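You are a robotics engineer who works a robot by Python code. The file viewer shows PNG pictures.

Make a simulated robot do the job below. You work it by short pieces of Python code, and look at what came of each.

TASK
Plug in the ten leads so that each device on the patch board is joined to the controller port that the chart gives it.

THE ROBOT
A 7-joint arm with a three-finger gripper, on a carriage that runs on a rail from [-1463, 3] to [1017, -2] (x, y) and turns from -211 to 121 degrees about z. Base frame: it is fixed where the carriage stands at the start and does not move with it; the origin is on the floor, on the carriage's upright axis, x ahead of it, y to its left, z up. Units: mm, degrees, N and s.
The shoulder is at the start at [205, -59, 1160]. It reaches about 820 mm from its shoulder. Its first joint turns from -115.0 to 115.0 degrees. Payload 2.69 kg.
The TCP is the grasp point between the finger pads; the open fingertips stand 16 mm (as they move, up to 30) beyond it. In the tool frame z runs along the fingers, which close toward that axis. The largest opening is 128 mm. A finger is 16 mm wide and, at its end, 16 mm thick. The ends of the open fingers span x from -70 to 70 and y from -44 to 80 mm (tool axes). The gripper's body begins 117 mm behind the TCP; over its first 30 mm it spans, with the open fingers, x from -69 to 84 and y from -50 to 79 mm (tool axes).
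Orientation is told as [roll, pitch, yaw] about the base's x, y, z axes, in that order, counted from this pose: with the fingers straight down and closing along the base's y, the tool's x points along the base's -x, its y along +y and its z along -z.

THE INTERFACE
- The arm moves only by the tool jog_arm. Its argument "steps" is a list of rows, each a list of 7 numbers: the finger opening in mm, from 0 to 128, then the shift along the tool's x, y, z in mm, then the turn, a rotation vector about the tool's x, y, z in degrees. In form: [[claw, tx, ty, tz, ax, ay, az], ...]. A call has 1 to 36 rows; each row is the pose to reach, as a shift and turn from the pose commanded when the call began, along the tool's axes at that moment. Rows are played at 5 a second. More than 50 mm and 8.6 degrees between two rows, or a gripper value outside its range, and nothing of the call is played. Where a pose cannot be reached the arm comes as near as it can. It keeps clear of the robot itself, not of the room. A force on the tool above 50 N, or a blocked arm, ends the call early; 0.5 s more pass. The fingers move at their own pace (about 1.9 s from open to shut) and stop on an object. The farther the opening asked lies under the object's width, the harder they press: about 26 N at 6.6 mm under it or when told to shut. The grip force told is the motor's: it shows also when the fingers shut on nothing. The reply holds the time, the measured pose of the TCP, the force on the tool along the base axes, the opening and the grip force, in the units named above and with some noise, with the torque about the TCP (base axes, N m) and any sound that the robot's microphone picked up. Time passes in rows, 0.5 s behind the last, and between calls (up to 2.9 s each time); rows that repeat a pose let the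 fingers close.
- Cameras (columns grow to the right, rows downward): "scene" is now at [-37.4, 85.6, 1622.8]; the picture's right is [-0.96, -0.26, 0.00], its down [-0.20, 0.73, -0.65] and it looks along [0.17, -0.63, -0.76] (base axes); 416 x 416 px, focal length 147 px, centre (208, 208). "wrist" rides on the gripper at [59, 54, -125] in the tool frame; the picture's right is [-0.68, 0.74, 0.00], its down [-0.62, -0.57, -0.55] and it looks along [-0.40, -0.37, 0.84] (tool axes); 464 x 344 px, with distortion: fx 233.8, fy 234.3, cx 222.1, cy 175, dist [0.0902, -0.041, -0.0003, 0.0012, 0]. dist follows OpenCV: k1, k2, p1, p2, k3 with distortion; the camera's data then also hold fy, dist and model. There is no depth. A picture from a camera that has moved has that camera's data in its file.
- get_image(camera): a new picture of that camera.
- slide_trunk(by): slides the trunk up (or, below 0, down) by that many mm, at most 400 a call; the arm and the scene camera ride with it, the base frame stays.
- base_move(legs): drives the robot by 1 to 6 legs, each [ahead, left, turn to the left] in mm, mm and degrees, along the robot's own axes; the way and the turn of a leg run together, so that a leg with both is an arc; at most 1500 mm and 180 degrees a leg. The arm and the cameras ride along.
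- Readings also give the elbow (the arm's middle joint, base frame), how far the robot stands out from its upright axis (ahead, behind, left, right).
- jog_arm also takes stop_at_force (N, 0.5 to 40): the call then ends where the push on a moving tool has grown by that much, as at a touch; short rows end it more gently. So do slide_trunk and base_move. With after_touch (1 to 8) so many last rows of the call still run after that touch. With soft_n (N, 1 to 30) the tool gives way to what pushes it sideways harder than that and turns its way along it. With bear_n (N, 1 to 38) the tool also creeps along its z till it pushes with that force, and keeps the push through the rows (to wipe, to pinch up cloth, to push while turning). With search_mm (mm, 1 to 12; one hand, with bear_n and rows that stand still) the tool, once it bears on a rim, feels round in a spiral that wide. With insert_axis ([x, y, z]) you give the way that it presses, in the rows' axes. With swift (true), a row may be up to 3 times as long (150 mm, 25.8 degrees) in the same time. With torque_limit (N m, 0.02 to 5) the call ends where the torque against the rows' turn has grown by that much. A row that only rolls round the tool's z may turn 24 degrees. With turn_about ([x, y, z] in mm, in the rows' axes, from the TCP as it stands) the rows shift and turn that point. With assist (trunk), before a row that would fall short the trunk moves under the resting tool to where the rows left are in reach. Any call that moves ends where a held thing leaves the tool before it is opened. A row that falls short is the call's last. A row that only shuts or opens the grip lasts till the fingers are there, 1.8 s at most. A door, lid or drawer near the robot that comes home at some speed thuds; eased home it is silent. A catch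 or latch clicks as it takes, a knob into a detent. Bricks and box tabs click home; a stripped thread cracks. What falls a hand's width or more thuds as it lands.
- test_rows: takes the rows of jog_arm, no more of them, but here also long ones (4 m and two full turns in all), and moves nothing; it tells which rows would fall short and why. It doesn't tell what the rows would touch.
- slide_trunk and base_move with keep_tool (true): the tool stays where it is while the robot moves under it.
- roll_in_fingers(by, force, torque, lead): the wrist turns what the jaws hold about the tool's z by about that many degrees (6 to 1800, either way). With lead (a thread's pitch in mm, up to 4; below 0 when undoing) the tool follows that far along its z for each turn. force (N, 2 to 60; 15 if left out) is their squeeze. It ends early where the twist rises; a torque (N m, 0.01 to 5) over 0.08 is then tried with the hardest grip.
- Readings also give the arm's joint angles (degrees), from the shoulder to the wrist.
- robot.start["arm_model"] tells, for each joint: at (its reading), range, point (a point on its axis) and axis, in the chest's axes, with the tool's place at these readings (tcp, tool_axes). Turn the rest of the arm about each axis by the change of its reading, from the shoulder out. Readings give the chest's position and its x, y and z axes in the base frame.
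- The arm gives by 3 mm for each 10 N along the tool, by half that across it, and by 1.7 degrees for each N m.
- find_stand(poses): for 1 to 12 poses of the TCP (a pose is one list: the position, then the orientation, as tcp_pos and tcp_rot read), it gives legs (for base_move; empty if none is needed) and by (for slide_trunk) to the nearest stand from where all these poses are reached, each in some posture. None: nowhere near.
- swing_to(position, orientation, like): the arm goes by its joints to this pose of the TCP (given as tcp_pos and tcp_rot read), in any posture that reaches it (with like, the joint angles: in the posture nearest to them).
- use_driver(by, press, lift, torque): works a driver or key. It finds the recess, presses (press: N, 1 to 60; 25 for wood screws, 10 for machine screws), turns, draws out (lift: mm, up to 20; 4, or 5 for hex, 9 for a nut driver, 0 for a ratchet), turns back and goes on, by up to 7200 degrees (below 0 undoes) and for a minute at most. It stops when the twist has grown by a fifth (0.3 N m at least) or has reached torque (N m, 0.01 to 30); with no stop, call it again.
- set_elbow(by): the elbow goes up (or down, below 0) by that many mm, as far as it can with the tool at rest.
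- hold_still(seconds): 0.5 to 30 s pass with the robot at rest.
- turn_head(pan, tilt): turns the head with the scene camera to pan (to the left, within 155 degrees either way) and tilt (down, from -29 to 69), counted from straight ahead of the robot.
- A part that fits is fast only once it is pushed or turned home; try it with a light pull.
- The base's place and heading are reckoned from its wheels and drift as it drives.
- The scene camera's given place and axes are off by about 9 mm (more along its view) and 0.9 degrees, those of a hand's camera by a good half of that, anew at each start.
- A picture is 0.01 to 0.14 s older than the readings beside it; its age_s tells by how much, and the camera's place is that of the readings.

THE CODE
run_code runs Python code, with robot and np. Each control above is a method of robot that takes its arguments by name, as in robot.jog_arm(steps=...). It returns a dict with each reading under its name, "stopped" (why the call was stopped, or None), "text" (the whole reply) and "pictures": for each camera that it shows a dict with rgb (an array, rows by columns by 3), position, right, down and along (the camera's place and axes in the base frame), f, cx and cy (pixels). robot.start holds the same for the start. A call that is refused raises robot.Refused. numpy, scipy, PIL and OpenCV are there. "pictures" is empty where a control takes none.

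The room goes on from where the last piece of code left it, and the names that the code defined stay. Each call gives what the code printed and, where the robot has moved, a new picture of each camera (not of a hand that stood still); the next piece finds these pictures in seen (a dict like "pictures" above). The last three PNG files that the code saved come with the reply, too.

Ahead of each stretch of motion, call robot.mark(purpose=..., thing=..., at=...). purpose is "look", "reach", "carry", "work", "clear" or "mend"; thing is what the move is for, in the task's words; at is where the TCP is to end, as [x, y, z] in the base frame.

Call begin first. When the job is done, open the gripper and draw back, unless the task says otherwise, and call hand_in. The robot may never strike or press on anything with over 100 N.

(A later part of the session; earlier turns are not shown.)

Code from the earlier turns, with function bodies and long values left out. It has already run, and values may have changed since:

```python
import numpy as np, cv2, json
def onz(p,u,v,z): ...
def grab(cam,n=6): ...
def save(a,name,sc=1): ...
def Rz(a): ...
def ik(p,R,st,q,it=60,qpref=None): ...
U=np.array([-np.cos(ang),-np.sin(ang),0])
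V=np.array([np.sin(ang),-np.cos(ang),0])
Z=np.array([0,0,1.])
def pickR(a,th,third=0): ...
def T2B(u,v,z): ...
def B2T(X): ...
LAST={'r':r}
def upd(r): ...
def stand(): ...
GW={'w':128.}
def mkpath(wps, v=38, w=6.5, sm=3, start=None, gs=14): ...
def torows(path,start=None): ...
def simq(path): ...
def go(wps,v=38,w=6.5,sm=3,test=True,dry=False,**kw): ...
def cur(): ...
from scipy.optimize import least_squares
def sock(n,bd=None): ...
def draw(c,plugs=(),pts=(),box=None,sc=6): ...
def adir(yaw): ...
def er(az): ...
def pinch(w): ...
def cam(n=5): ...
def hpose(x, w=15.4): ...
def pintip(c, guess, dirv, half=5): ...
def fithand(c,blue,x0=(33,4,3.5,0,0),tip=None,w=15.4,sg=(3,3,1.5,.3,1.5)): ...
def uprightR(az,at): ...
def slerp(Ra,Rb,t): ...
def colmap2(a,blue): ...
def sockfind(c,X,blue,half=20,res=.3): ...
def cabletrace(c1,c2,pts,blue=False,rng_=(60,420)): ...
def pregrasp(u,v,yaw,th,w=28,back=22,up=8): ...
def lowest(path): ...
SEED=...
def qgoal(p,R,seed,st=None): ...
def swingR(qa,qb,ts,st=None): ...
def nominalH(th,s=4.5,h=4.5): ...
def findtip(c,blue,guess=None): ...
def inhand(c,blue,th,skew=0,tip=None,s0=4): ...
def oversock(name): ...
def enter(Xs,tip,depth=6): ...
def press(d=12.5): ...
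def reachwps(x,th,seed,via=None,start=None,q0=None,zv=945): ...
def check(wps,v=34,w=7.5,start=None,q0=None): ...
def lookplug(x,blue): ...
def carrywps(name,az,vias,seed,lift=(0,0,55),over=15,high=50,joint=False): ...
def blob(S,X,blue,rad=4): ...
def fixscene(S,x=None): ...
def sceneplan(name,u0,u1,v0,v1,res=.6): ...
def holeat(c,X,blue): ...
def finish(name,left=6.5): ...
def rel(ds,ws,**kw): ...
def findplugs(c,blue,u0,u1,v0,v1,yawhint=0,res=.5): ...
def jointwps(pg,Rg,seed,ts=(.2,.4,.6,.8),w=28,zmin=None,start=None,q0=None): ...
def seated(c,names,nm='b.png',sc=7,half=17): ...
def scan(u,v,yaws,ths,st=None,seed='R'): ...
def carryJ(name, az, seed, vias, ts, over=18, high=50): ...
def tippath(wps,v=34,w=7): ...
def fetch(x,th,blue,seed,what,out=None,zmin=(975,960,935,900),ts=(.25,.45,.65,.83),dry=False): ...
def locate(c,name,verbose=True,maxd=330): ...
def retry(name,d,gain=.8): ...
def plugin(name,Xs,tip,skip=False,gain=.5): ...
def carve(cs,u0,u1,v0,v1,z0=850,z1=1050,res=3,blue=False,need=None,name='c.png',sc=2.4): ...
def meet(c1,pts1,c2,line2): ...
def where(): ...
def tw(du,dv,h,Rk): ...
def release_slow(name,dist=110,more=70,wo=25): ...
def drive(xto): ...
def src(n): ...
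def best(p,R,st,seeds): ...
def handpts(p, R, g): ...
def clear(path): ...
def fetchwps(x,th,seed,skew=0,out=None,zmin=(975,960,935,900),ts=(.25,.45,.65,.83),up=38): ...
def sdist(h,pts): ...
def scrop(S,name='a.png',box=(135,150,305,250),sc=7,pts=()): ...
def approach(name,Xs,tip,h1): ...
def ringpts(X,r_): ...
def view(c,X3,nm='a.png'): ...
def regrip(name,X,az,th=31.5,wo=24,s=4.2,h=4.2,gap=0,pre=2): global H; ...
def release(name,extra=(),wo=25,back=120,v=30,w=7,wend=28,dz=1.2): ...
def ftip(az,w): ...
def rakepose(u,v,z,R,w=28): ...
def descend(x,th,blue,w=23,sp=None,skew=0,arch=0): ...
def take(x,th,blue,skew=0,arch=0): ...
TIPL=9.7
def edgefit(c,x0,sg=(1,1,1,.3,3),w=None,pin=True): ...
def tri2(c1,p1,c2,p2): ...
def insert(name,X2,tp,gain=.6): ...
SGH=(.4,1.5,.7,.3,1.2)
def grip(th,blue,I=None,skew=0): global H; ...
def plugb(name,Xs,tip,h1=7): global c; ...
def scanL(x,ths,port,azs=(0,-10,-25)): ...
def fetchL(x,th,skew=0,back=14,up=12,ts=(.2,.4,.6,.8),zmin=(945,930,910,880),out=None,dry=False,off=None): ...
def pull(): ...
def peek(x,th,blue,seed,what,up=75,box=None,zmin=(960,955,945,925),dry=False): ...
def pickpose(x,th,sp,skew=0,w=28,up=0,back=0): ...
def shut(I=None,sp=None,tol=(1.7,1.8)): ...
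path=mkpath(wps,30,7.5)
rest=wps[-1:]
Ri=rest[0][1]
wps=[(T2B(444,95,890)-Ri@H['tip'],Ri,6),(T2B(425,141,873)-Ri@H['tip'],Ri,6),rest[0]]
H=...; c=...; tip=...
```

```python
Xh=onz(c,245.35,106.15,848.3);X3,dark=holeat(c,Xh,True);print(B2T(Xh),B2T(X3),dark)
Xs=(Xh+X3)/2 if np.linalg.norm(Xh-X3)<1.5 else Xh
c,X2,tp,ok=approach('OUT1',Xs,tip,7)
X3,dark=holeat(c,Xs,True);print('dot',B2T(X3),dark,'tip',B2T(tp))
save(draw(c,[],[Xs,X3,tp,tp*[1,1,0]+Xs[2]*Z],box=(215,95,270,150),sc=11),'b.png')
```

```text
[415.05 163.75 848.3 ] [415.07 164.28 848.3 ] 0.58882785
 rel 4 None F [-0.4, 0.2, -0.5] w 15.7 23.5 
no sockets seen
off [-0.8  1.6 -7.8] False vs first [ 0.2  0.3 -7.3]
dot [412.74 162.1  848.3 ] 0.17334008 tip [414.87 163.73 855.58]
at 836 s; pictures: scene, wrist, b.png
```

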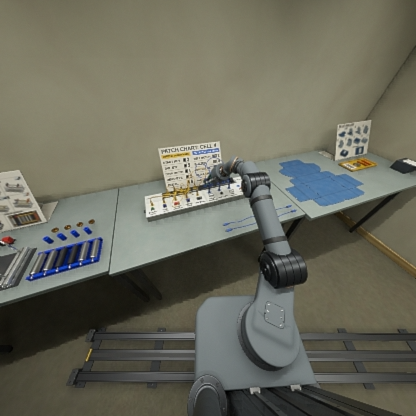

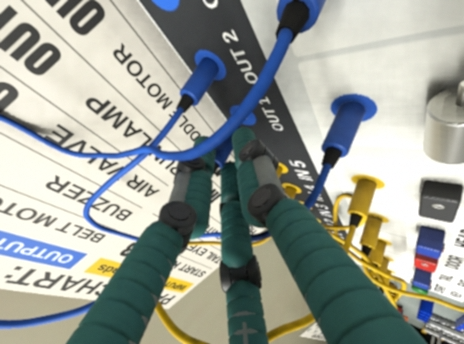

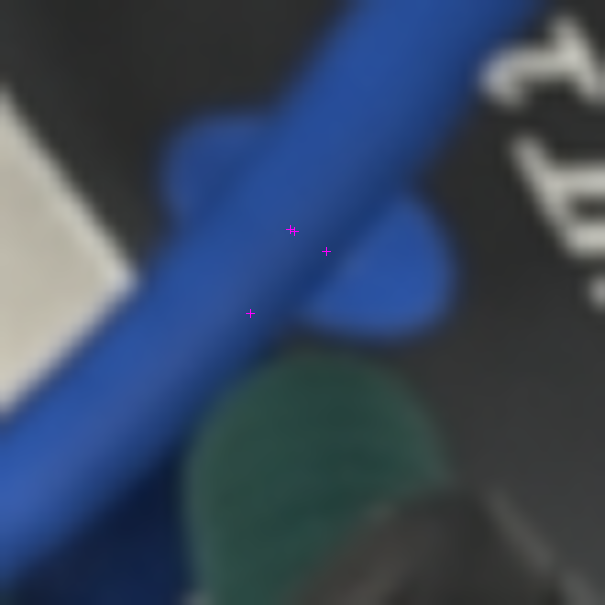

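```python
obs=np.array([161,456,110,340])/11-.5+[215,215,95,95]
def fr(y):
    q=ringpts(Xs+y[0]*U+y[1]*V,y[2]);return np.array([q[:,0].min(),q[:,0].max(),q[:,1].min(),q[:,1].max()])-obs
o_=least_squares(fr,[0,0,10.5]);print(o_.x,o_.fun);X2=Xs+.7*(o_.x[0]*U+o_.x[1]*V);print(B2T(X2)-B2T(tp))
def insert(name,X2,tp,gain=.6):
    d=X2-tp;h=-d[2];dl=d*[1,1,0]*gain;n=max(2,int(np.ceil((h-1.5)/3.5)))
    zs=list(np.linspace(0,h-1.5,n+1)[1:])+list(np.arange(h+.25,h+5.6,1.75))
    r=rel([dl*min(1,k/2)-Z*z for k,z in enumerate(zs,1)],6,stop_at_force=7)
    c=cam(3);t,R=c['tool'];tq=t+R@H['tip'];dep=tp[2]-tq[2]-h;LAST['c']=c
    print('depth',round(dep,1),'moved',(B2T(tq)-B2T(tp)).round(1))
    if dep<2.1 or r['stopped'] and dep<4:
        print('NOT IN');save(draw(c,[],[tq,X2],box=(205,107,262,162),sc=8),'b.png');return False
    ok=finish(name,max(0,TIPL-dep))
    if not ok:
        globals()['c']=c=cam(5);where();view(c,X2)
    return ok
if np.linalg.norm(o_.x[:2])<2.5: print(insert('OUT1',X2,tp))
```

```text
[-0.09 -1.4  11.51] [-0.18  0.18  0.23 -0.25]
[ 0.13 -0.69 -7.28]
 rel 6 None F [0.5, 0.2, 2.0] w 15.7 23.3 
depth 1.7 moved [ 0.6  1.1 -9. ]
NOT IN
False
at 840 s; pictures: scene, wrist, b.png
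```

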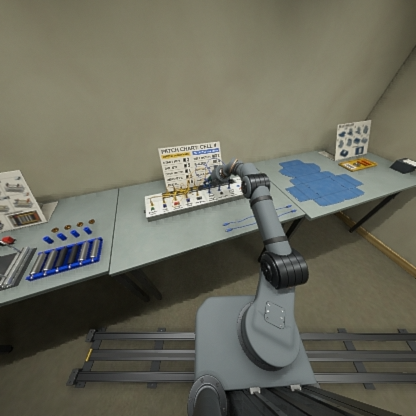

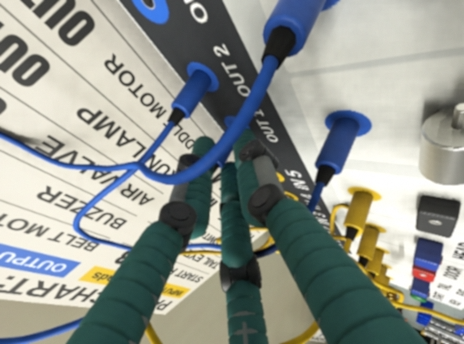

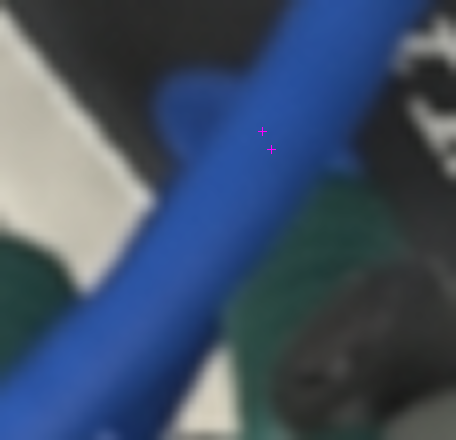

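```python
t0=cur();tq0=t0[0]+t0[1]@H['tip'];d=-.3*U-1.3*V
r=rel([d*.6-Z*.3,d-Z*1.2,d-Z*2.4,d-Z*3.6,d-Z*3.6],6,stop_at_force=6)
t,R=cur();tq=t+R@H['tip'];print(B2T(tq),B2T(X2),r.get('mean force'))
```

```text
rel 5 None F [0.0, -1.3, 5.1] w 15.7 23.0 
[415.59 162.91 842.82] [415.   163.04 848.3 ] None
at 843 s; pictures: scene, wrist
```

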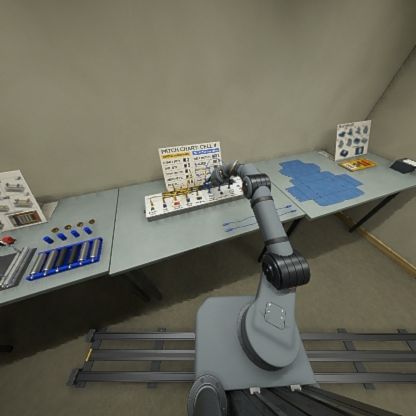

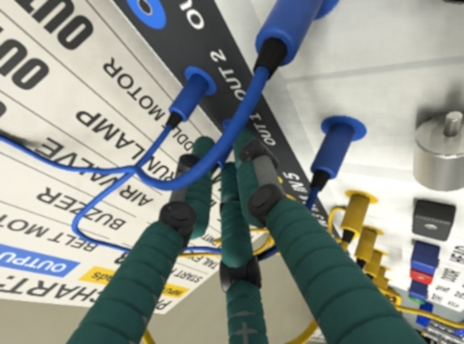

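```python
ok=finish('OUT1',TIPL-5.5);c=cam(5);where();print(ok)
```

```text
rel 6 None F [-0.5, -0.9, 11.6] w 15.7 23.2 snap
 rel 4 None F [-1.5, -0.1, -3.1] w 15.7 22.6 
  pull mean [-0.47, -0.5, -2.82]
holds
tip [415.71 163.82 838.69] third [421.4  145.12 857.18] T [-20. 160. -20.] plug [ 50. 105. -27.] finger [ 1. 65. -3.]
True
at 849 s; pictures: scene, wrist
```

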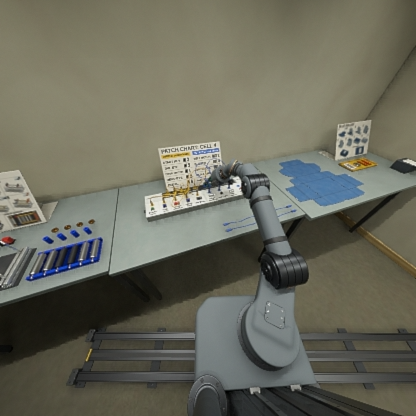

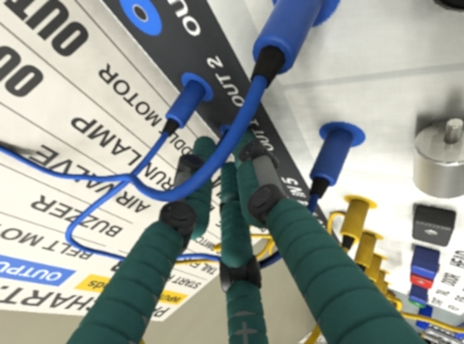

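```python
p,R=cur();print(robot.test_rows(steps=torows([(p-80*R[:,2],R,26),(p-165*R[:,2],R,28)],(p,R)))['text'])
print(release_slow('OUT1',dist=75,more=85))
c=cam();save(c['rgb'],'a.png',2);S=fixscene(grab('scene',8));scrop(S,'b.png',box=(170,130,270,230),sc=8)
```

```text
every row is in reach
 rel 2 None F [-0.2, -0.7, 0.6] w 24.2 0.0 
 rel 15 None F [-0.2, 0.4, -0.4] w 24.2 0.1 
go 7 rows; stopped None err 2.1 mm 0.4 deg F [0.1, 0.2, -0.1] w 27.7 0.0 q [44.7, -49.2, 38.5, 69.2, 27.8, 48.1, -155.3] chest 1029.5
True
at 858 s; pictures: scene, wrist, a.png, b.png
```

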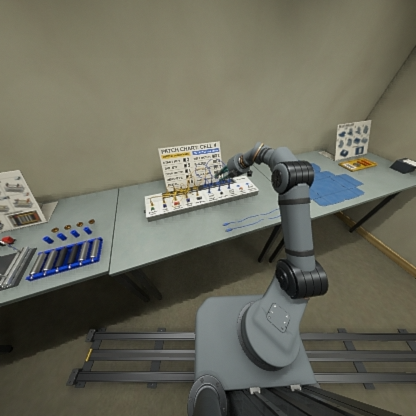

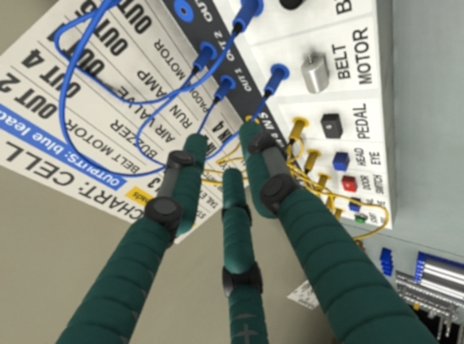

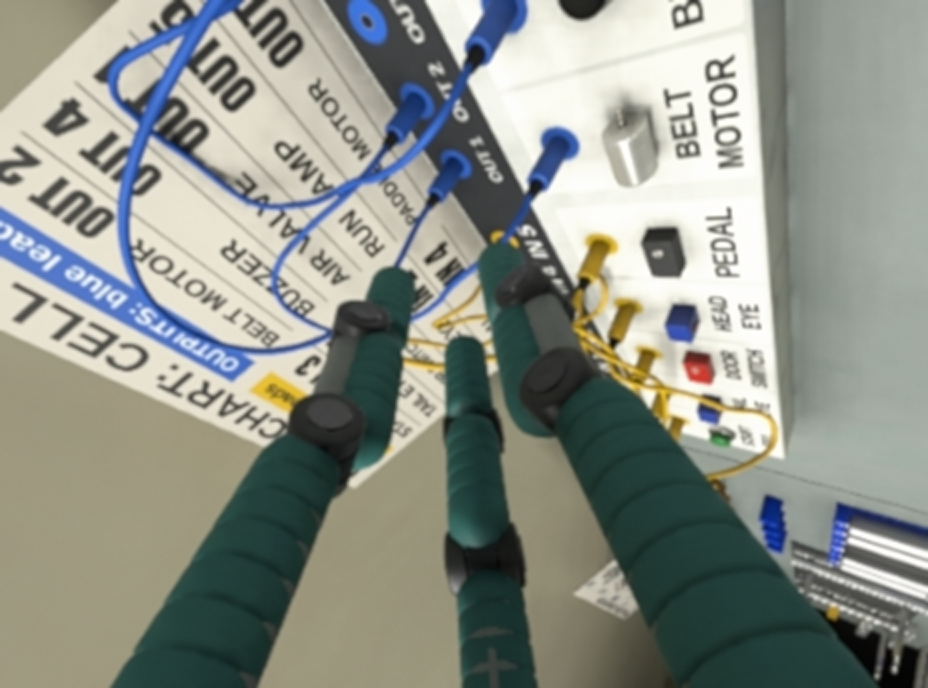

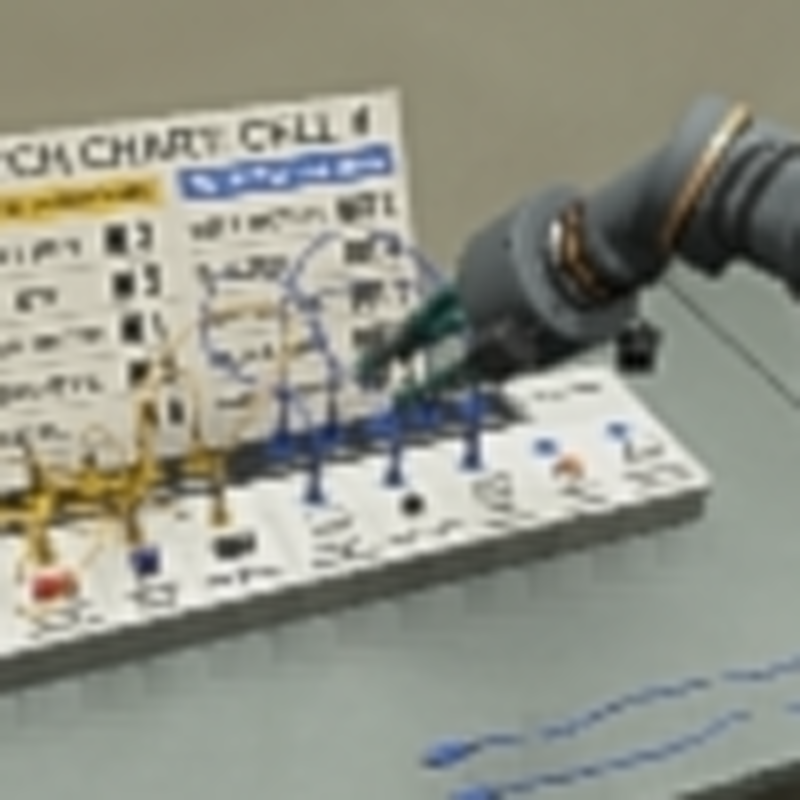

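```python
seated(c,['OUT1','OUT2','D6'],'c.png')
x1=[853,-171.5,0];SEED['R']=[10,-5,55,80,-100,55,-152]
for th in (32,34,36):
    Hn=nominalH(th);o=[]
    for n in ('D9','D10'):
        for az in (-40,-50):
            Ri=uprightR(az,Hn['a']);a_=[qgoal(sock(n)+h*Z-Ri@Hn['tip'],Ri,'iD') for h in (-10,45)];o.append((n,az,int(a_[1][0][3]),round(a_[0][1],1),round(a_[1][1],1)))
    print(th,o)
wps=fetchwps(x1,33,'R',skew=0,up=25,out=-50*V+10*U,zmin=(940,920,900,872))
path=mkpath(wps,34,7.5);print(lowest(path)[::2]);print(simq(path)[0][::3].round())
robot.mark(purpose='reach',thing='blue lead, right plug',at=list(pregrasp(*x1,33,back=0,up=0)[0]))
if check(wps):
    r=go(wps,v=34,w=7.5)
    x2,e=lookplug(x1,True)
    if not r['stopped'] and e<.14 and x2[2]>-8: print(take(x2,33,True))
```

```text
32 [('D9', -40, 49, np.float64(0.0), np.float64(0.0)), ('D9', -50, 39, np.float64(0.0), np.float64(0.2)), ('D10', -40, 26, np.float64(0.1), np.float64(0.1)), ('D10', -50, 15, np.float64(0.1), np.float64(4.4))]
34 [('D9', -40, 54, np.float64(0.0), np.float64(0.1)), ('D9', -50, 45, np.float64(0.0), np.float64(0.0)), ('D10', -40, 38, np.float64(0.0), np.float64(0.0)), ('D10', -50, 23, np.float64(0.1), np.float64(0.2))]
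36 [('D9', -40, 59, np.float64(0.0), np.float64(0.0)), ('D9', -50, 50, np.float64(0.2), np.float64(0.0)), ('D10', -40, 45, np.float64(0.0), np.float64(0.1)), ('D10', -50, 35, np.float64(0.2), np.float64(0.1))]
[[468, 37, 968], [480, -5, 966], [522, -44, 951], [568, -77, 935], [619, -113, 927], [635, -134, 916], [685, -164, 904], [734, -189, 891], [776, -201, 875], [809, -198, 864], [834, -191, 843], [839, -152, 829]]
[[  45.  -49.   38.   70.   28.   48. -155.]
 [  52.  -54.   32.   79.   23.   49. -158.]
 [  46.  -46.   31.   76.   -4.   62. -158.]
 [  42.  -41.   32.   74.  -26.   72. -164.]
 [  42.  -40.   35.   77.  -45.   73. -168.]
 [  43.  -42.   39.   84.  -64.   68. -165.]
 [  46.  -46.   46.   88.  -85.   65. -159.]
 [  48.  -47.   55.   88.  -98.   63. -153.]]
23 rows; every row is in reach | end [  48.  -47.   55.   88.  -98.   63. -153.] err 0.0 step [ 4.  3.  4.  5. 10.  5.  3.]
go 23 rows; stopped None err 5.5 mm 0.2 deg F [-1.0, 0.8, 0.1] w 27.7 0.1 q [47.3, -46.4, 54.9, 88.3, -98.4, 63.3, -152.0] chest 1028.0
plug [ 852.12 -173.46   -0.72] 0.07 pinch [ 839.25 -176.03  825.92]
touch: stopped in row 8: F [-0.5, -0.1, 0.5] {'s': 3.93, 'lat': -0.75, 'dyaw': -1.26, 'z': 809.92, 'e': 0.1} [46.7, -43.8, 58.3, 84.8, -98.8, 61.7, -151.9]
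 rel 3 None F [-0.2, -0.4, 2.5] w 15.4 23.5 
edgefit 34 7 [32.81  4.43  4.03 -0.25 -0.47] [-0.14  0.11] rms 0.25 [-0.53  6.79 51.66] [232.05 130.56]
True
at 872 s; pictures: scene, wrist, c.png, b.png, a.png
```

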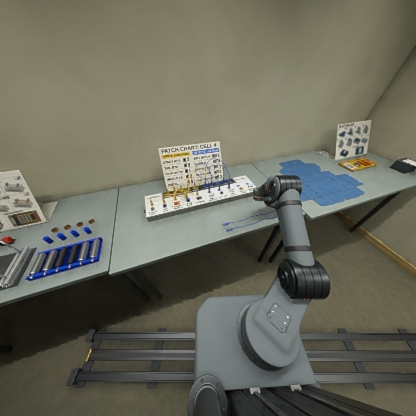

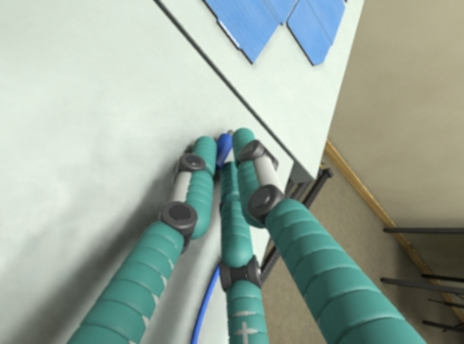

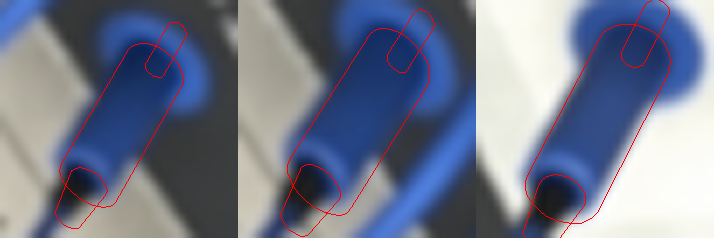

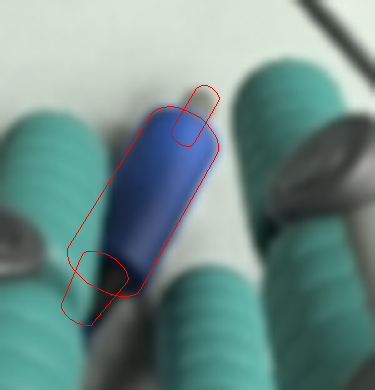

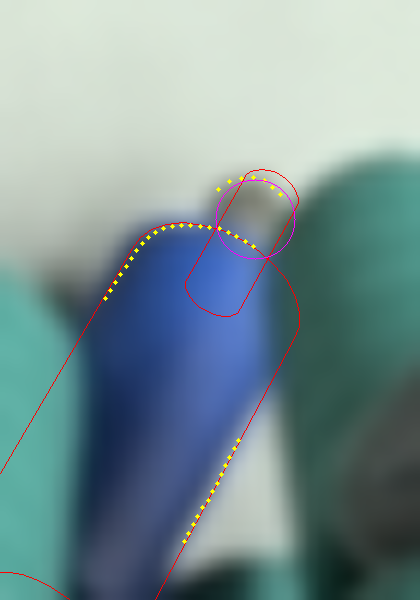

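```python
SEED['iD']=[10,-15,52,55,-25,55,-75]
wps=carryJ('D9',-45,'iD',[(880,-172,850),(820,-152,893),(745,-110,915),(690,-52,920),(650,20,915)],[.03,.2,.42,.64,.86],high=45)
path=mkpath(wps,34,7.5);print(clear(path)[::2])
if check(wps,34,7.5):
    r=go(wps,v=34,w=7.5)
    c=cam(10);H=edgefit(c,H['x'],sg=(.7,1,.7,.3,1.2));save(LAST['ef'],'a.png')
    c,Xs,tip=oversock('D9');S=sceneplan('c.png',300,800,-280,60,res=.6)
```

```text
[(13, None, -87), (52, None, -90), (80, None, -95), (101, None, -83), (113, None, -70), (124, None, -53), (131, None, -35), (137, None, -17), (140, 214, 1), (138, 91, 22), (128, 81, 52), (102, 56, 86), (88, 41, 88)]
25 rows; every row is in reach | end [ 29. -37.  62.  34. -42.  70. -66.] err 0.0 step [2. 3. 4. 5. 4. 3. 5.]
go 25 rows; stopped None err 3.6 mm 0.4 deg F [-0.7, 0.8, -0.1] w 15.4 23.2 q [27.3, -35.3, 61.8, 33.2, -41.6, 70.7, -66.2] chest 1027.5
edgefit 42 8 [32.78  4.46  4.59 -0.05  0.17] [-0.42 -0.1 ] rms 0.11 [ 0.05  6.29 51.96] [231.09 130.33]
sockets ['D9', 'D10'] shift [ 0.1  1.5 -0. ]
hole [632.5   88.12 847.74] True tip [635.22  88.61 864.6 ] axis [-0.01  0.01 -1.  ]
at 884 s; pictures: scene, wrist, a.png, b.png, c.png
```

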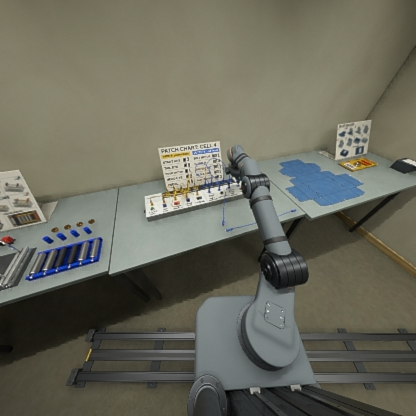

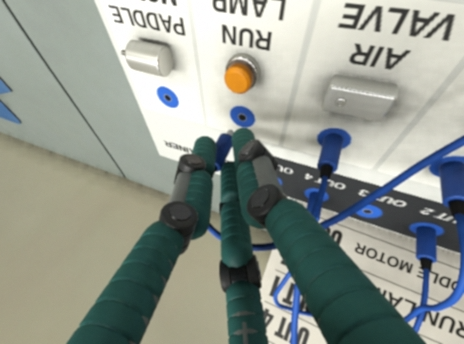

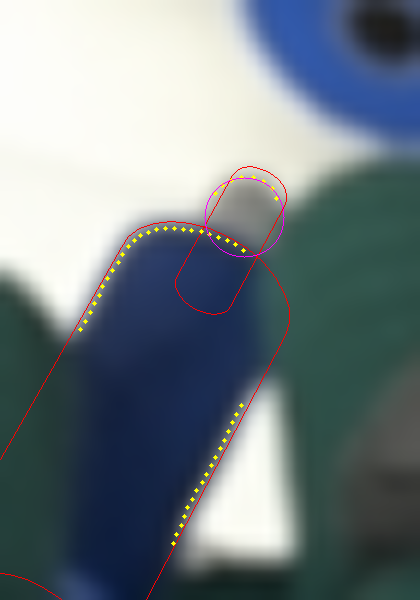

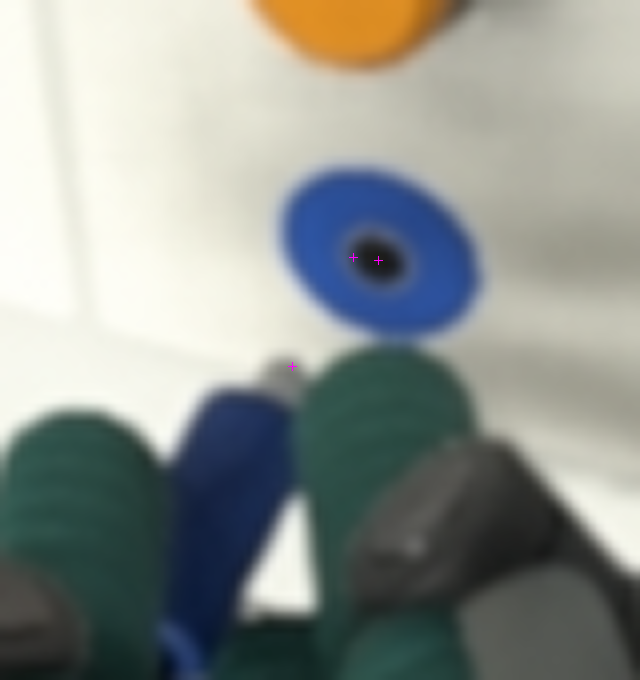

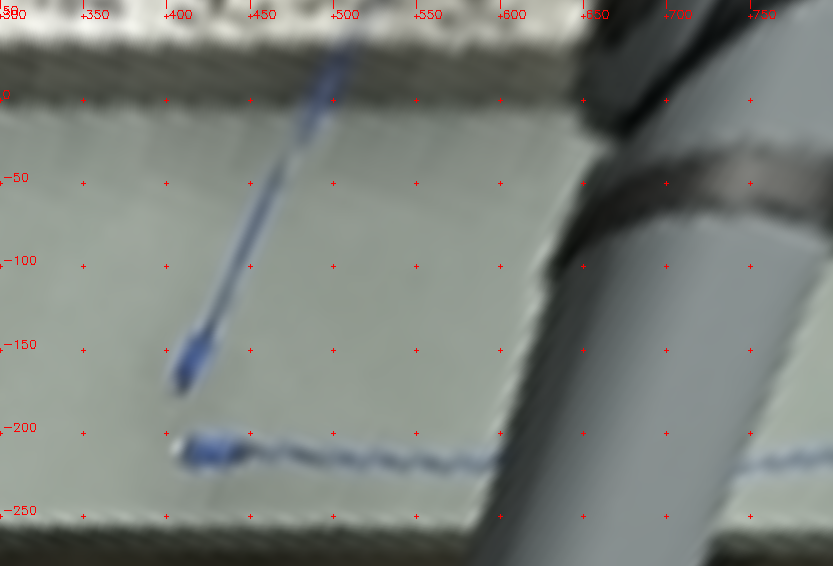

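```python
print(plugb('D9',Xs,tip))
```

```text
rel 4 None F [-0.1, 0.4, 0.8] w 15.4 23.4 
sockets ['D9', 'D10'] shift [0.7 0.4 1.1]
off [ 1.2 -1.2 -7.6] True vs first [ 0.6 -0.  -8.7]
 rel 6 None F [0.1, -0.5, 2.8] w 15.4 24.1 
depth 4.0 moved [ -0.3  -1.3 -11.5]
 rel 6 None F [0.9, 0.1, 7.8] w 15.4 23.9 snap
 rel 4 None F [1.7, -0.2, -4.5] w 15.4 23.2 
  pull mean [0.31, -1.25, -2.93]
holds
True
at 893 s; pictures: scene, wrist, b.png
```

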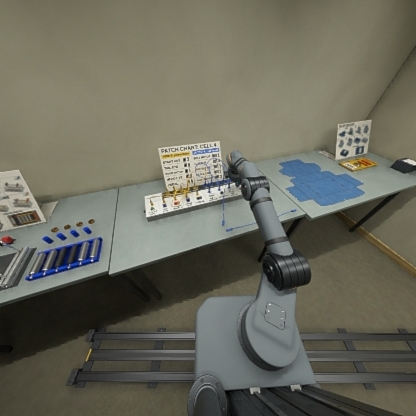

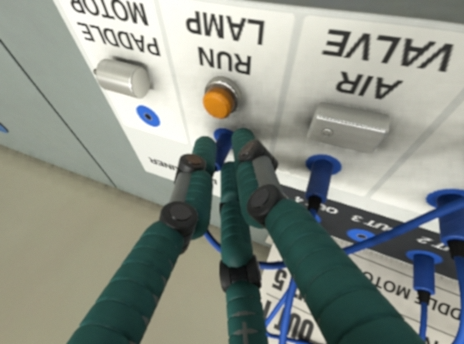

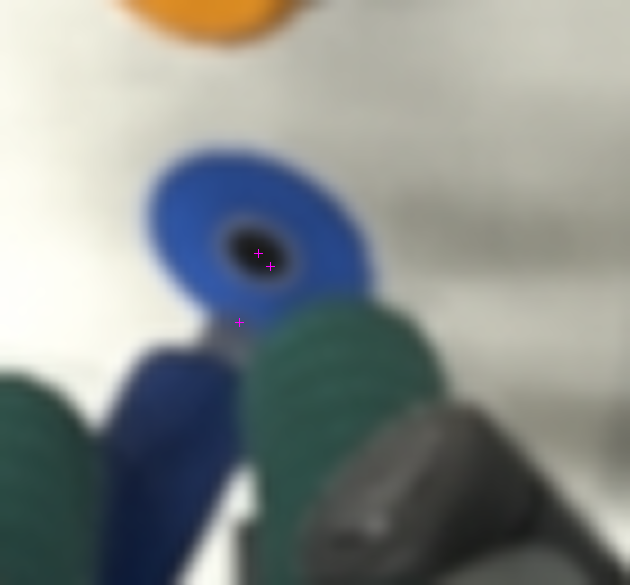

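```python
p,R=cur()
print(robot.test_rows(steps=torows([(p-150*R[:,2]-30*V,R,28)],(p,R)))['text'])
r=release('D9',extra=[(p-150*R[:,2]-30*V,R,28)],back=120,dz=1.5)
c=cam();save(c['rgb'],'a.png',2);S=sceneplan('b.png',300,700,-280,20,res=.4)
```

```text
every row is in reach
released 11 None [0.4, -0.5, -0.9] None [46.0, -64.7, 42.0, 50.4, -48.4, 78.5, -59.3]
at 898 s; pictures: scene, wrist, a.png, b.png
```

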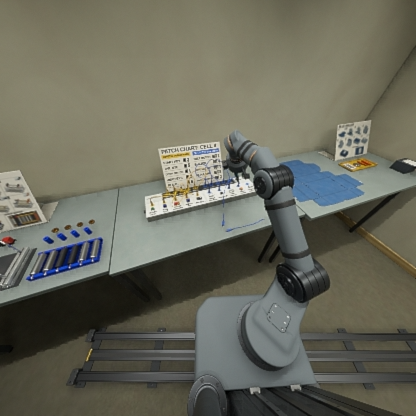

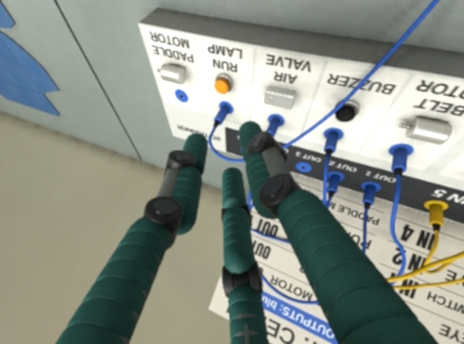

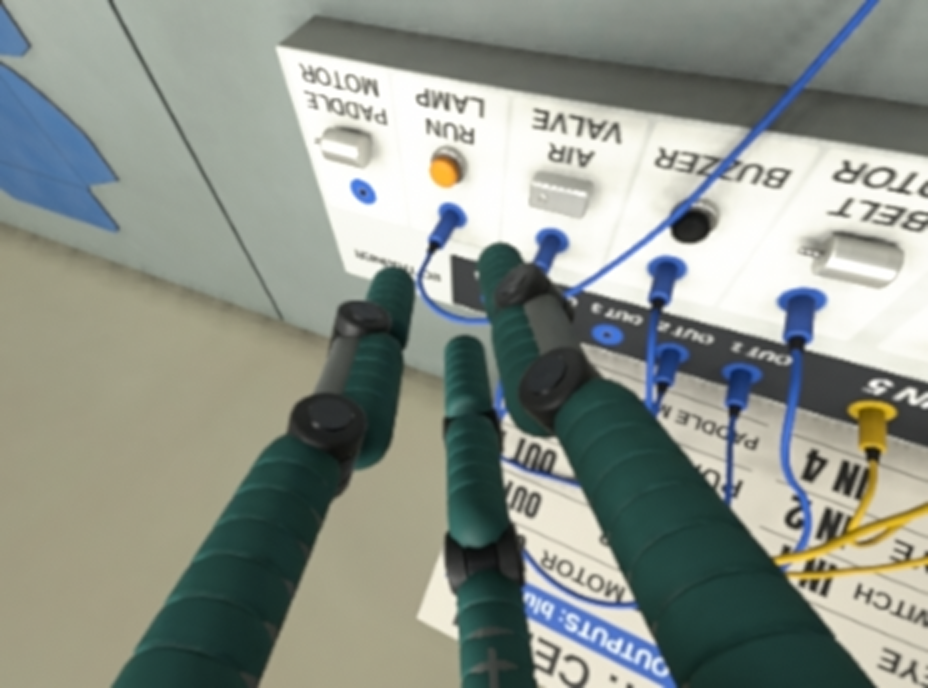

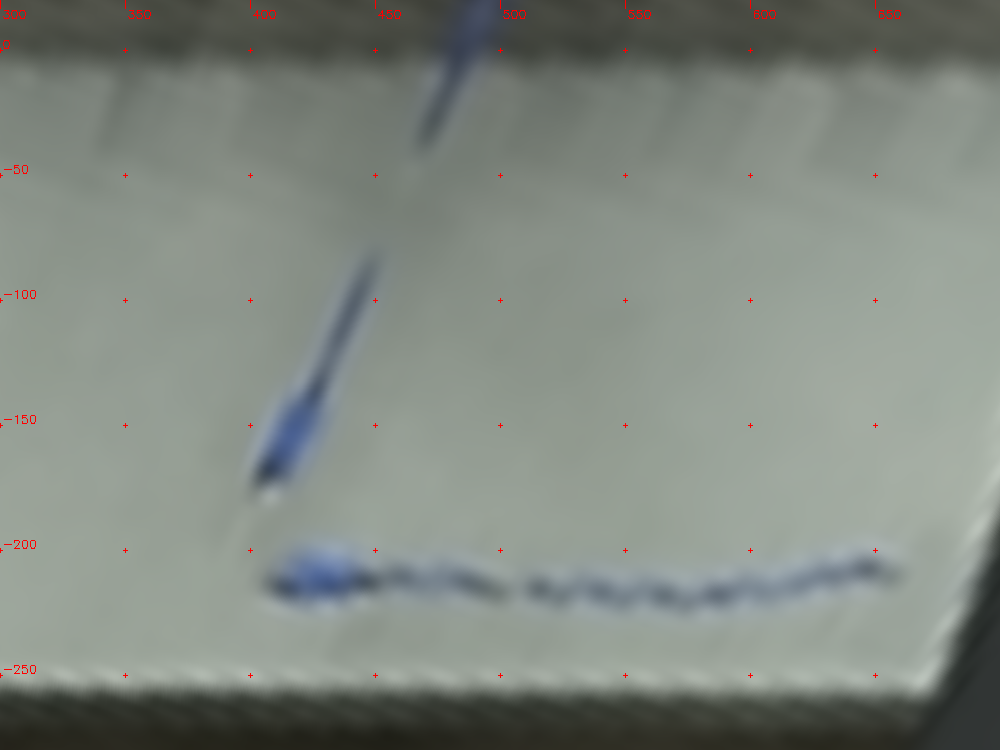

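```python
x1=np.array([422.5,-141.5,243.]);SEED['L']=[15,-25,70,40,-35,130,-120]
for th in (54,56,58):
    pp,Rp=pickpose(x1,th,4,0);q,e=qgoal(pp,Rp,'L');pp2,_=pickpose(x1,th,4,0,up=50,back=8);q2,e2=qgoal(pp2,Rp,q);print(th,q.round(),round(e,1),q2.round(),round(e2,1))
fetchL(x1,58,back=8,up=14,zmin=(965,945,915,880),dry=True,off=32*Z-14*V)
```

```text
54 [   7.  -11.   72.   33.  -46.  142. -130.] 0.1 [  -1.   -1.   68.   29.  -66.  164. -151.] 4.1
56 [  13.  -20.   69.   38.  -40.  134. -123.] 0.2 [   2.   -5.   66.   32.  -59.  156. -142.] 0.1
58 [  18.  -26.   67.   41.  -36.  128. -118.] 0.0 [   9.  -15.   62.   38.  -48.  144. -130.] 0.2
14 rows; every row is in reach | end [  12.  -19.   65.   41.  -40.  133. -122.] err 0.1 step [5. 7. 4. 3. 2. 7. 8.]
[[553, -20, 981], [548, -47, 961], [531, -87, 943], [505, -87, 917], [463, -119, 885], [417, -141, 862], [440, -150, 831]]
[(180, 150, 13), (160, None, -11), (142, None, -19), (116, 357, -1), (83, 272, 14), (61, 221, 26), (30, 148, 40)]
[[479, -89, 1180], [483, -83, 1172], [486, -76, 1162], [485, -69, 1139], [480, -64, 1100], [474, -58, 1062], [472, -45, 1025]]
at 898 s; pictures: scene, wrist
```

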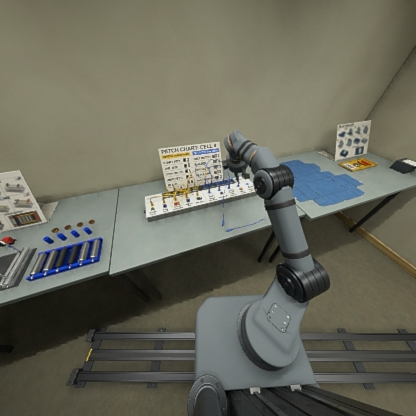

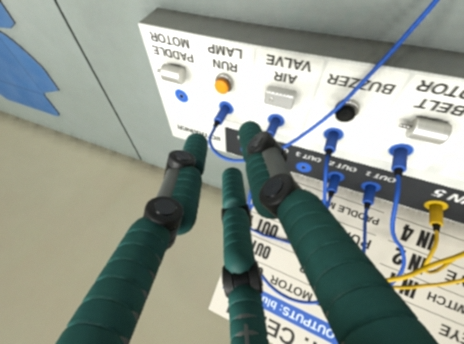

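```python
x2=fetchL(x1,57,back=8,up=14,zmin=(965,945,915,880),off=32*Z-14*V)
if x2 is not None:
    I=descend(x2,56.5,True,sp=4.5);print(I['ok'])
```

```text
14 rows; every row is in reach | end [  10.  -15.   66.   39.  -42.  136. -125.] err 0.1 step [5. 7. 4. 3. 2. 8. 8.]
go 14 rows; stopped None err 2.4 mm 0.2 deg F [-0.2, -0.2, 0.3] w 27.3 0.0 q [9.2, -14.7, 65.3, 40.4, -41.4, 134.9, -124.8] chest 1031.5
plug [ 420.56 -144.5   242.57] 0.1 pinch [ 420.61 -142.27  830.49]
touch: stopped in row 7: F [-0.9, -0.6, 0.2] {'s': 3.85, 'lat': 1.31, 'dyaw': 0.13, 'z': 810.58, 'e': 0.14} [12.8, -19.2, 66.3, 42.6, -37.5, 129.9, -120.7]
True
at 903 s; pictures: scene, wrist, a.png, b.png
```

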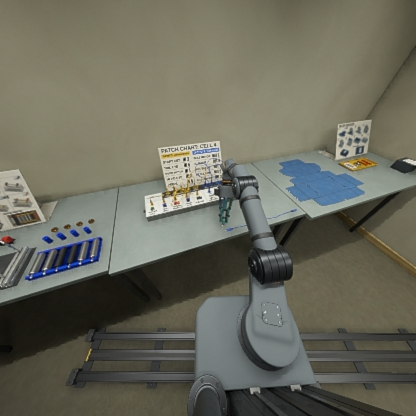

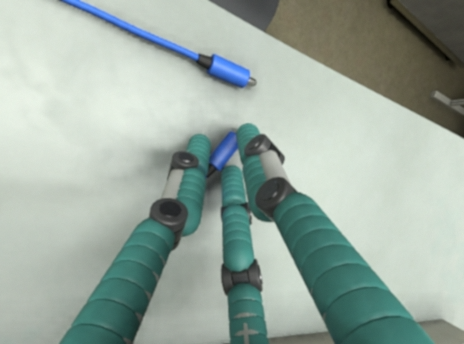

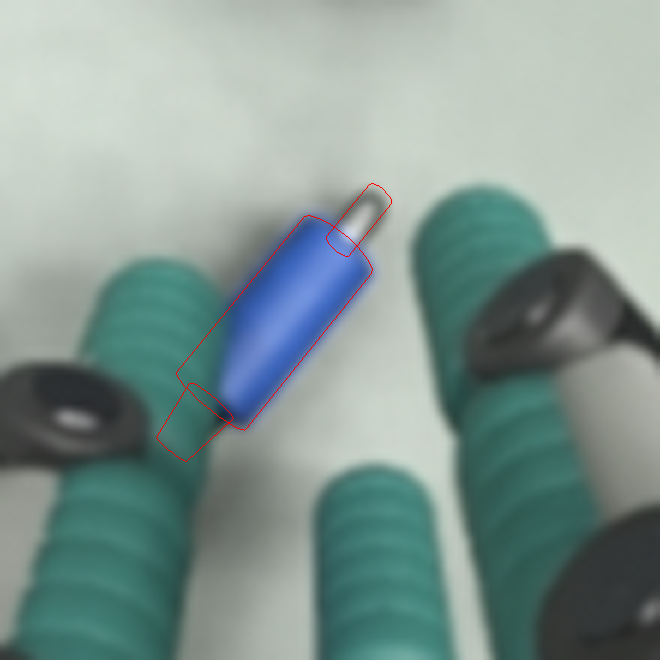

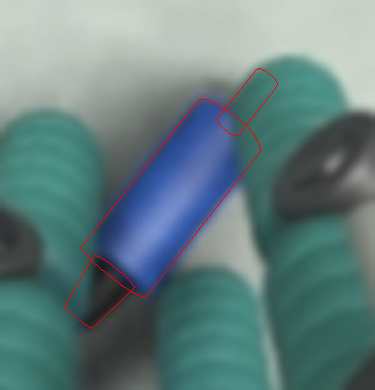

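```python
def slideplug(xt,th2,s_in,sp=2.6):
    r=rel([-Z*.5,-Z*.8,-Z*.8],[17,9,9])
    if not 12<r['width']<19: return None
    p,R=cur();w=r['width'];P0=p+R@pinch(w);x0=LAST['x'];xt=np.array(xt,float)
    Rt_=Rz(xt[2]-x0[2])@R;P1=T2B(xt[0],xt[1],P0[2])+s_in*adir(xt[2]);n=max(4,int(np.ceil(np.linalg.norm(P1-P0)/5)));path=[]
    for k in range(1,n+1):
        f=k/n;Rk=slerp(R,Rt_,f);path.append((P0+(P1-P0)*f+Z*(2.5*min(1,k,n-k)+.3)-Rk@pinch(w),Rk,9))
    robot.mark(purpose='carry',thing='blue lead, free plug: slide it into reach',at=list(path[-1][0]))
    r=upd(robot.jog_arm(steps=torows(path,(p,R)),stop_at_force=4));GW['w']=9;print('slid',r['stopped'],r['force'],r['width'])
    if r['stopped']: return None
    p,R=cur();P0=p+R@pinch(w);Rn=pickR(adir(xt[2]),th2);P1=P0+(sp-1-s_in)*adir(xt[2])+4*Z
    path=[(p,R,20),(p,R,23)];GW['w']=23
    path+=mkpath([(P1-Rn@pinch(23),Rn,23)],v=20,w=4,sm=1,start=(p,R))
    robot.mark(purpose='reach',thing='blue lead, free plug',at=list(P1-4*Z-Rn@pinch(23)))
    tt=robot.test_rows(steps=torows(path,(p,R)))['text']
    if 'every row' not in tt: print(tt[:200]);GW['w']=9;return None
    r=upd(robot.jog_arm(steps=torows(path,(p,R))));print(r['stopped'],r['force'],r['joint angles'])
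    x2,e=lookplug(xt,True);LAST['x']=x2;return x2
xt=[398,-172,236];qn=np.array(LAST['r']['joint angles'])
for th in (43,45,47):
    pp,Rp=pickpose(xt,th,2.6,0);q,e=ik(pp,Rp,stand(),qn,it=150);print(th,q.round(),round(e,1))
x2=slideplug(xt,46,I['s'])
```

```text
43 [   4.   -5.   76.   33.  -54.  158. -139.] 0.1
45 [   8.  -10.   72.   40.  -43.  145. -128.] 0.1
47 [  12.  -16.   69.   44.  -37.  137. -121.] 0.2
 rel 3 None F [0.5, -1.1, 0.4] w 15.4 17.8 
slid None [0.6, -0.5, 0.2] 15.4
None [-0.5, -0.4, 0.5] [10.4, -14.2, 69.9, 41.5, -40.1, 142.1, -124.9]
plug [ 400.07 -168.37  237.65] 0.08 pinch [ 396.72 -171.77  812.89]
at 914 s; pictures: scene, wrist, a.png
```

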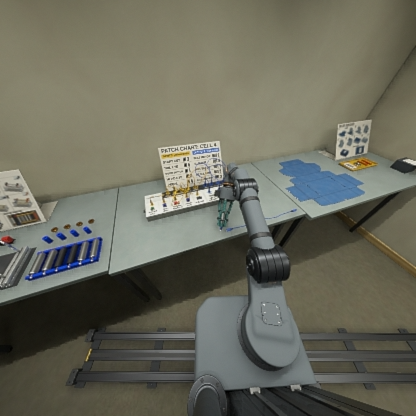

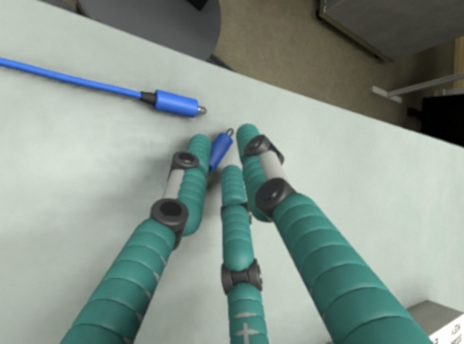

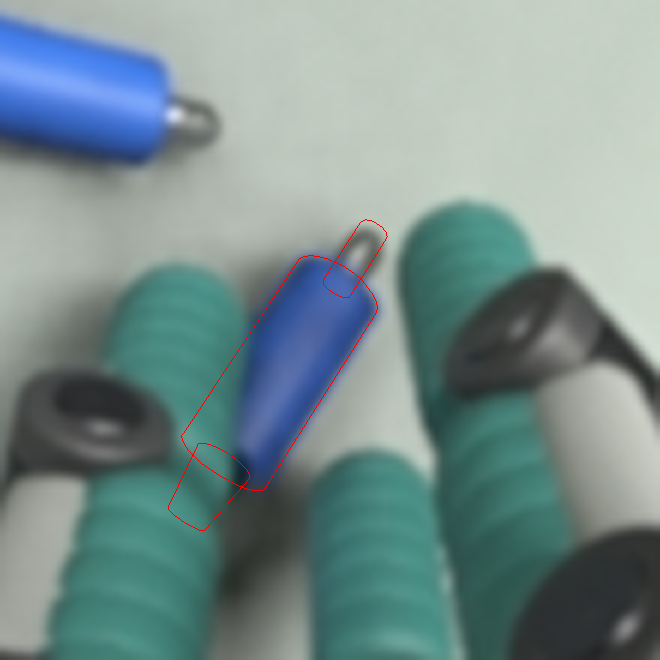

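```python
I=descend(x2,45,True,sp=2.8);LAST['I']=I
if I['ok']:
    r=shut(I,2.7,(.9,.9));c=cam(8);H=edgefit(c,(45,2.7,4,0,I['dyaw']),sg=SGH);save(LAST['ef'],'a.png')
    SEED['iP']=[25,-30,55,60,10,40,-125]
    for az in (8,3,-3,-8):
        Ri=uprightR(az,H['a']);print(az,[ (q.round().astype(int).tolist(),round(e,1)) for q,e in [qgoal(sock('OUT5')+h*Z-Ri@H['tip'],Ri,'iP') for h in (-10,40)]])
    wps=carrywps('OUT5',0,[((410,-165,885),.2),((490,-95,915),.55),((570,-10,925),.88),((596,70,910),1),((598,135,878),1)],'iP',lift=(5,5,40),over=18,high=19)
    wps=wps[:-2]+wps[-1:]
    path=mkpath(wps,32,7.5);print(clear(path)[::2]);print(tippath(wps,32));print(check(wps,32,7.5));print(simq(path)[0][::3].round())
```

```text
touch: stopped in row 7: F [0.5, 0.2, 0.0] {'s': 2.71, 'lat': 0.18, 'dyaw': -0.64, 'z': 810.67, 'e': 0.1} [6.2, -9.2, 73.1, 36.2, -47.4, 149.5, -132.5]
 rel 3 None F [0.6, 0.1, -0.4] w 15.7 24.0 
edgefit 35 0 [45.01  3.12  3.96 -0.05 -2.09] [0.04 0.  ] rms 0.12 [-1.31 13.71 48.76] [239.5  126.95]
8 [([29, -26, 66, 41, 20, 40, -147], np.float64(0.2)), ([25, -20, 62, 37, 14, 49, -145], np.float64(0.0))]
3 [([29, -27, 63, 47, 17, 33, -137], np.float64(0.0)), ([26, -23, 58, 44, 11, 42, -135], np.float64(0.1))]
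-3 [([26, -27, 60, 54, 11, 26, -123], np.float64(0.0)), ([24, -23, 55, 50, 5, 35, -122], np.float64(0.0))]
-8 [([22, -23, 58, 59, 2, 22, -108], np.float64(0.1)), ([20, -21, 54, 54, -2, 31, -109], np.float64(0.0))]
[(13, 94, 45), (51, 138, 47), (88, 210, 29), (111, 338, 0), (130, None, -38), (142, None, -47), (145, None, -31), (143, 97, 7), (128, 81, 64), (103, 57, 118), (86, 40, 156)]
[[379, -201, 809], [386, -193, 847], [405, -171, 877], [435, -144, 893], [469, -115, 906], [503, -81, 916], [539, -43, 920], [572, 1, 922], [593, 64, 910], [598, 122, 885], [598, 162, 866]]
22 rows; every row is in reach | end [  -7.   19.   57.   53.   24.   38. -149.] err 1.3 step [ 3.  5.  7.  9. 10. 14.  8.]
False
[[   6.   -8.   73.   35.  -49.  151. -134.]
 [  -0.   -1.   64.   37.  -56.  156. -142.]
 [  -9.   12.   45.   54.  -36.  121. -129.]
 [ -14.   24.   32.   69.  -21.   91. -129.]
 [ -16.   34.   26.   83.    1.   59. -140.]
 [ -15.   35.   32.   86.   31.   38. -163.]
 [ -12.   27.   48.   68.   33.   35. -160.]
 [  -7.   19.   57.   53.   24.   38. -149.]]
at 923 s; pictures: scene, wrist, b.png, a.png
```

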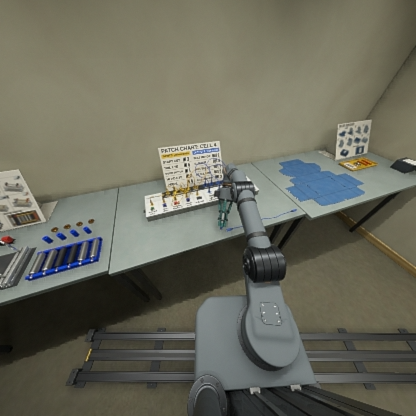

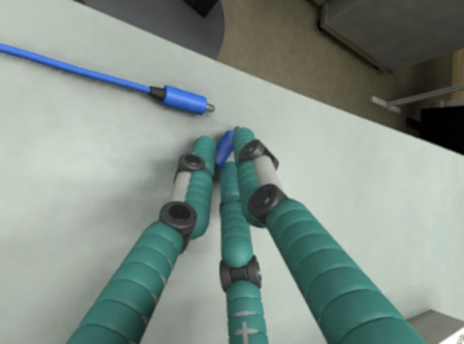

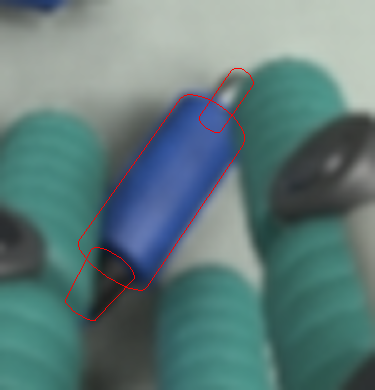

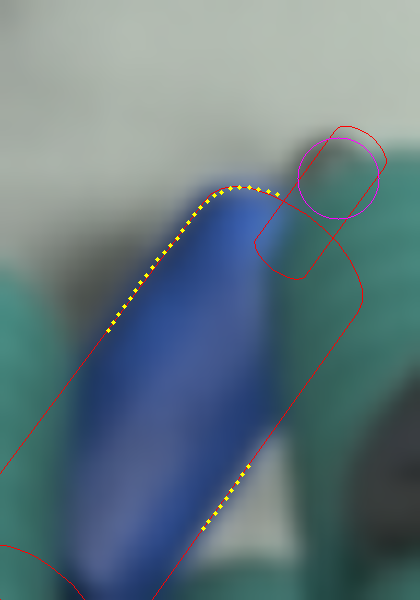

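```python
wps=carrywps('OUT5',2,[((410,-172,880),.2),((490,-95,915),.55),((565,-15,925),.88),((594,50,910),1)],'iP',lift=(0,0,25),over=18,high=19)
rest=wps[-1:];wps=wps[:-2]
path=mkpath(wps,32,7.5);print(tippath(wps,32));print(simq(path)[0][::3].round())
if check(wps,32,7.5):
    r=go(wps,v=32,w=7.5);c=cam();t,R=c['tool']
    save(draw(c,[],[sock('OUT5'),t+R@H['tip'],T2B(597,95,893),T2B(598,138,874)],sc=2),'a.png');S=fixscene(grab('scene',6));scrop(S,'b.png',box=(180,130,280,230),sc=8)
```

```text
[[379, -201, 809], [387, -194, 844], [410, -172, 876], [443, -142, 893], [476, -109, 908], [509, -75, 916], [543, -39, 921], [574, 5, 920], [593, 48, 910]]
[[   6.   -9.   73.   36.  -48.  151. -134.]
 [  11.  -15.   59.   44.  -42.  140. -128.]
 [  21.  -27.   45.   53.  -31.  117. -119.]
 [  34.  -40.   35.   63.  -21.   89. -114.]
 [  48.  -53.   32.   75.   -8.   55. -113.]
 [  58.  -60.   40.   74.   11.   30. -125.]]
18 rows; every row is in reach | end [  59.  -61.   43.   71.   15.   27. -129.] err 0.1 step [ 5.  5.  7.  5.  7. 11.  6.]
go 18 rows; stopped None err 3.5 mm 0.5 deg F [-0.2, 0.3, 0.0] w 15.7 23.3 q [59.0, -61.8, 42.5, 71.0, 14.3, 27.7, -128.5] chest 1024.8
at 932 s; pictures: scene, wrist, a.png, b.png
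```

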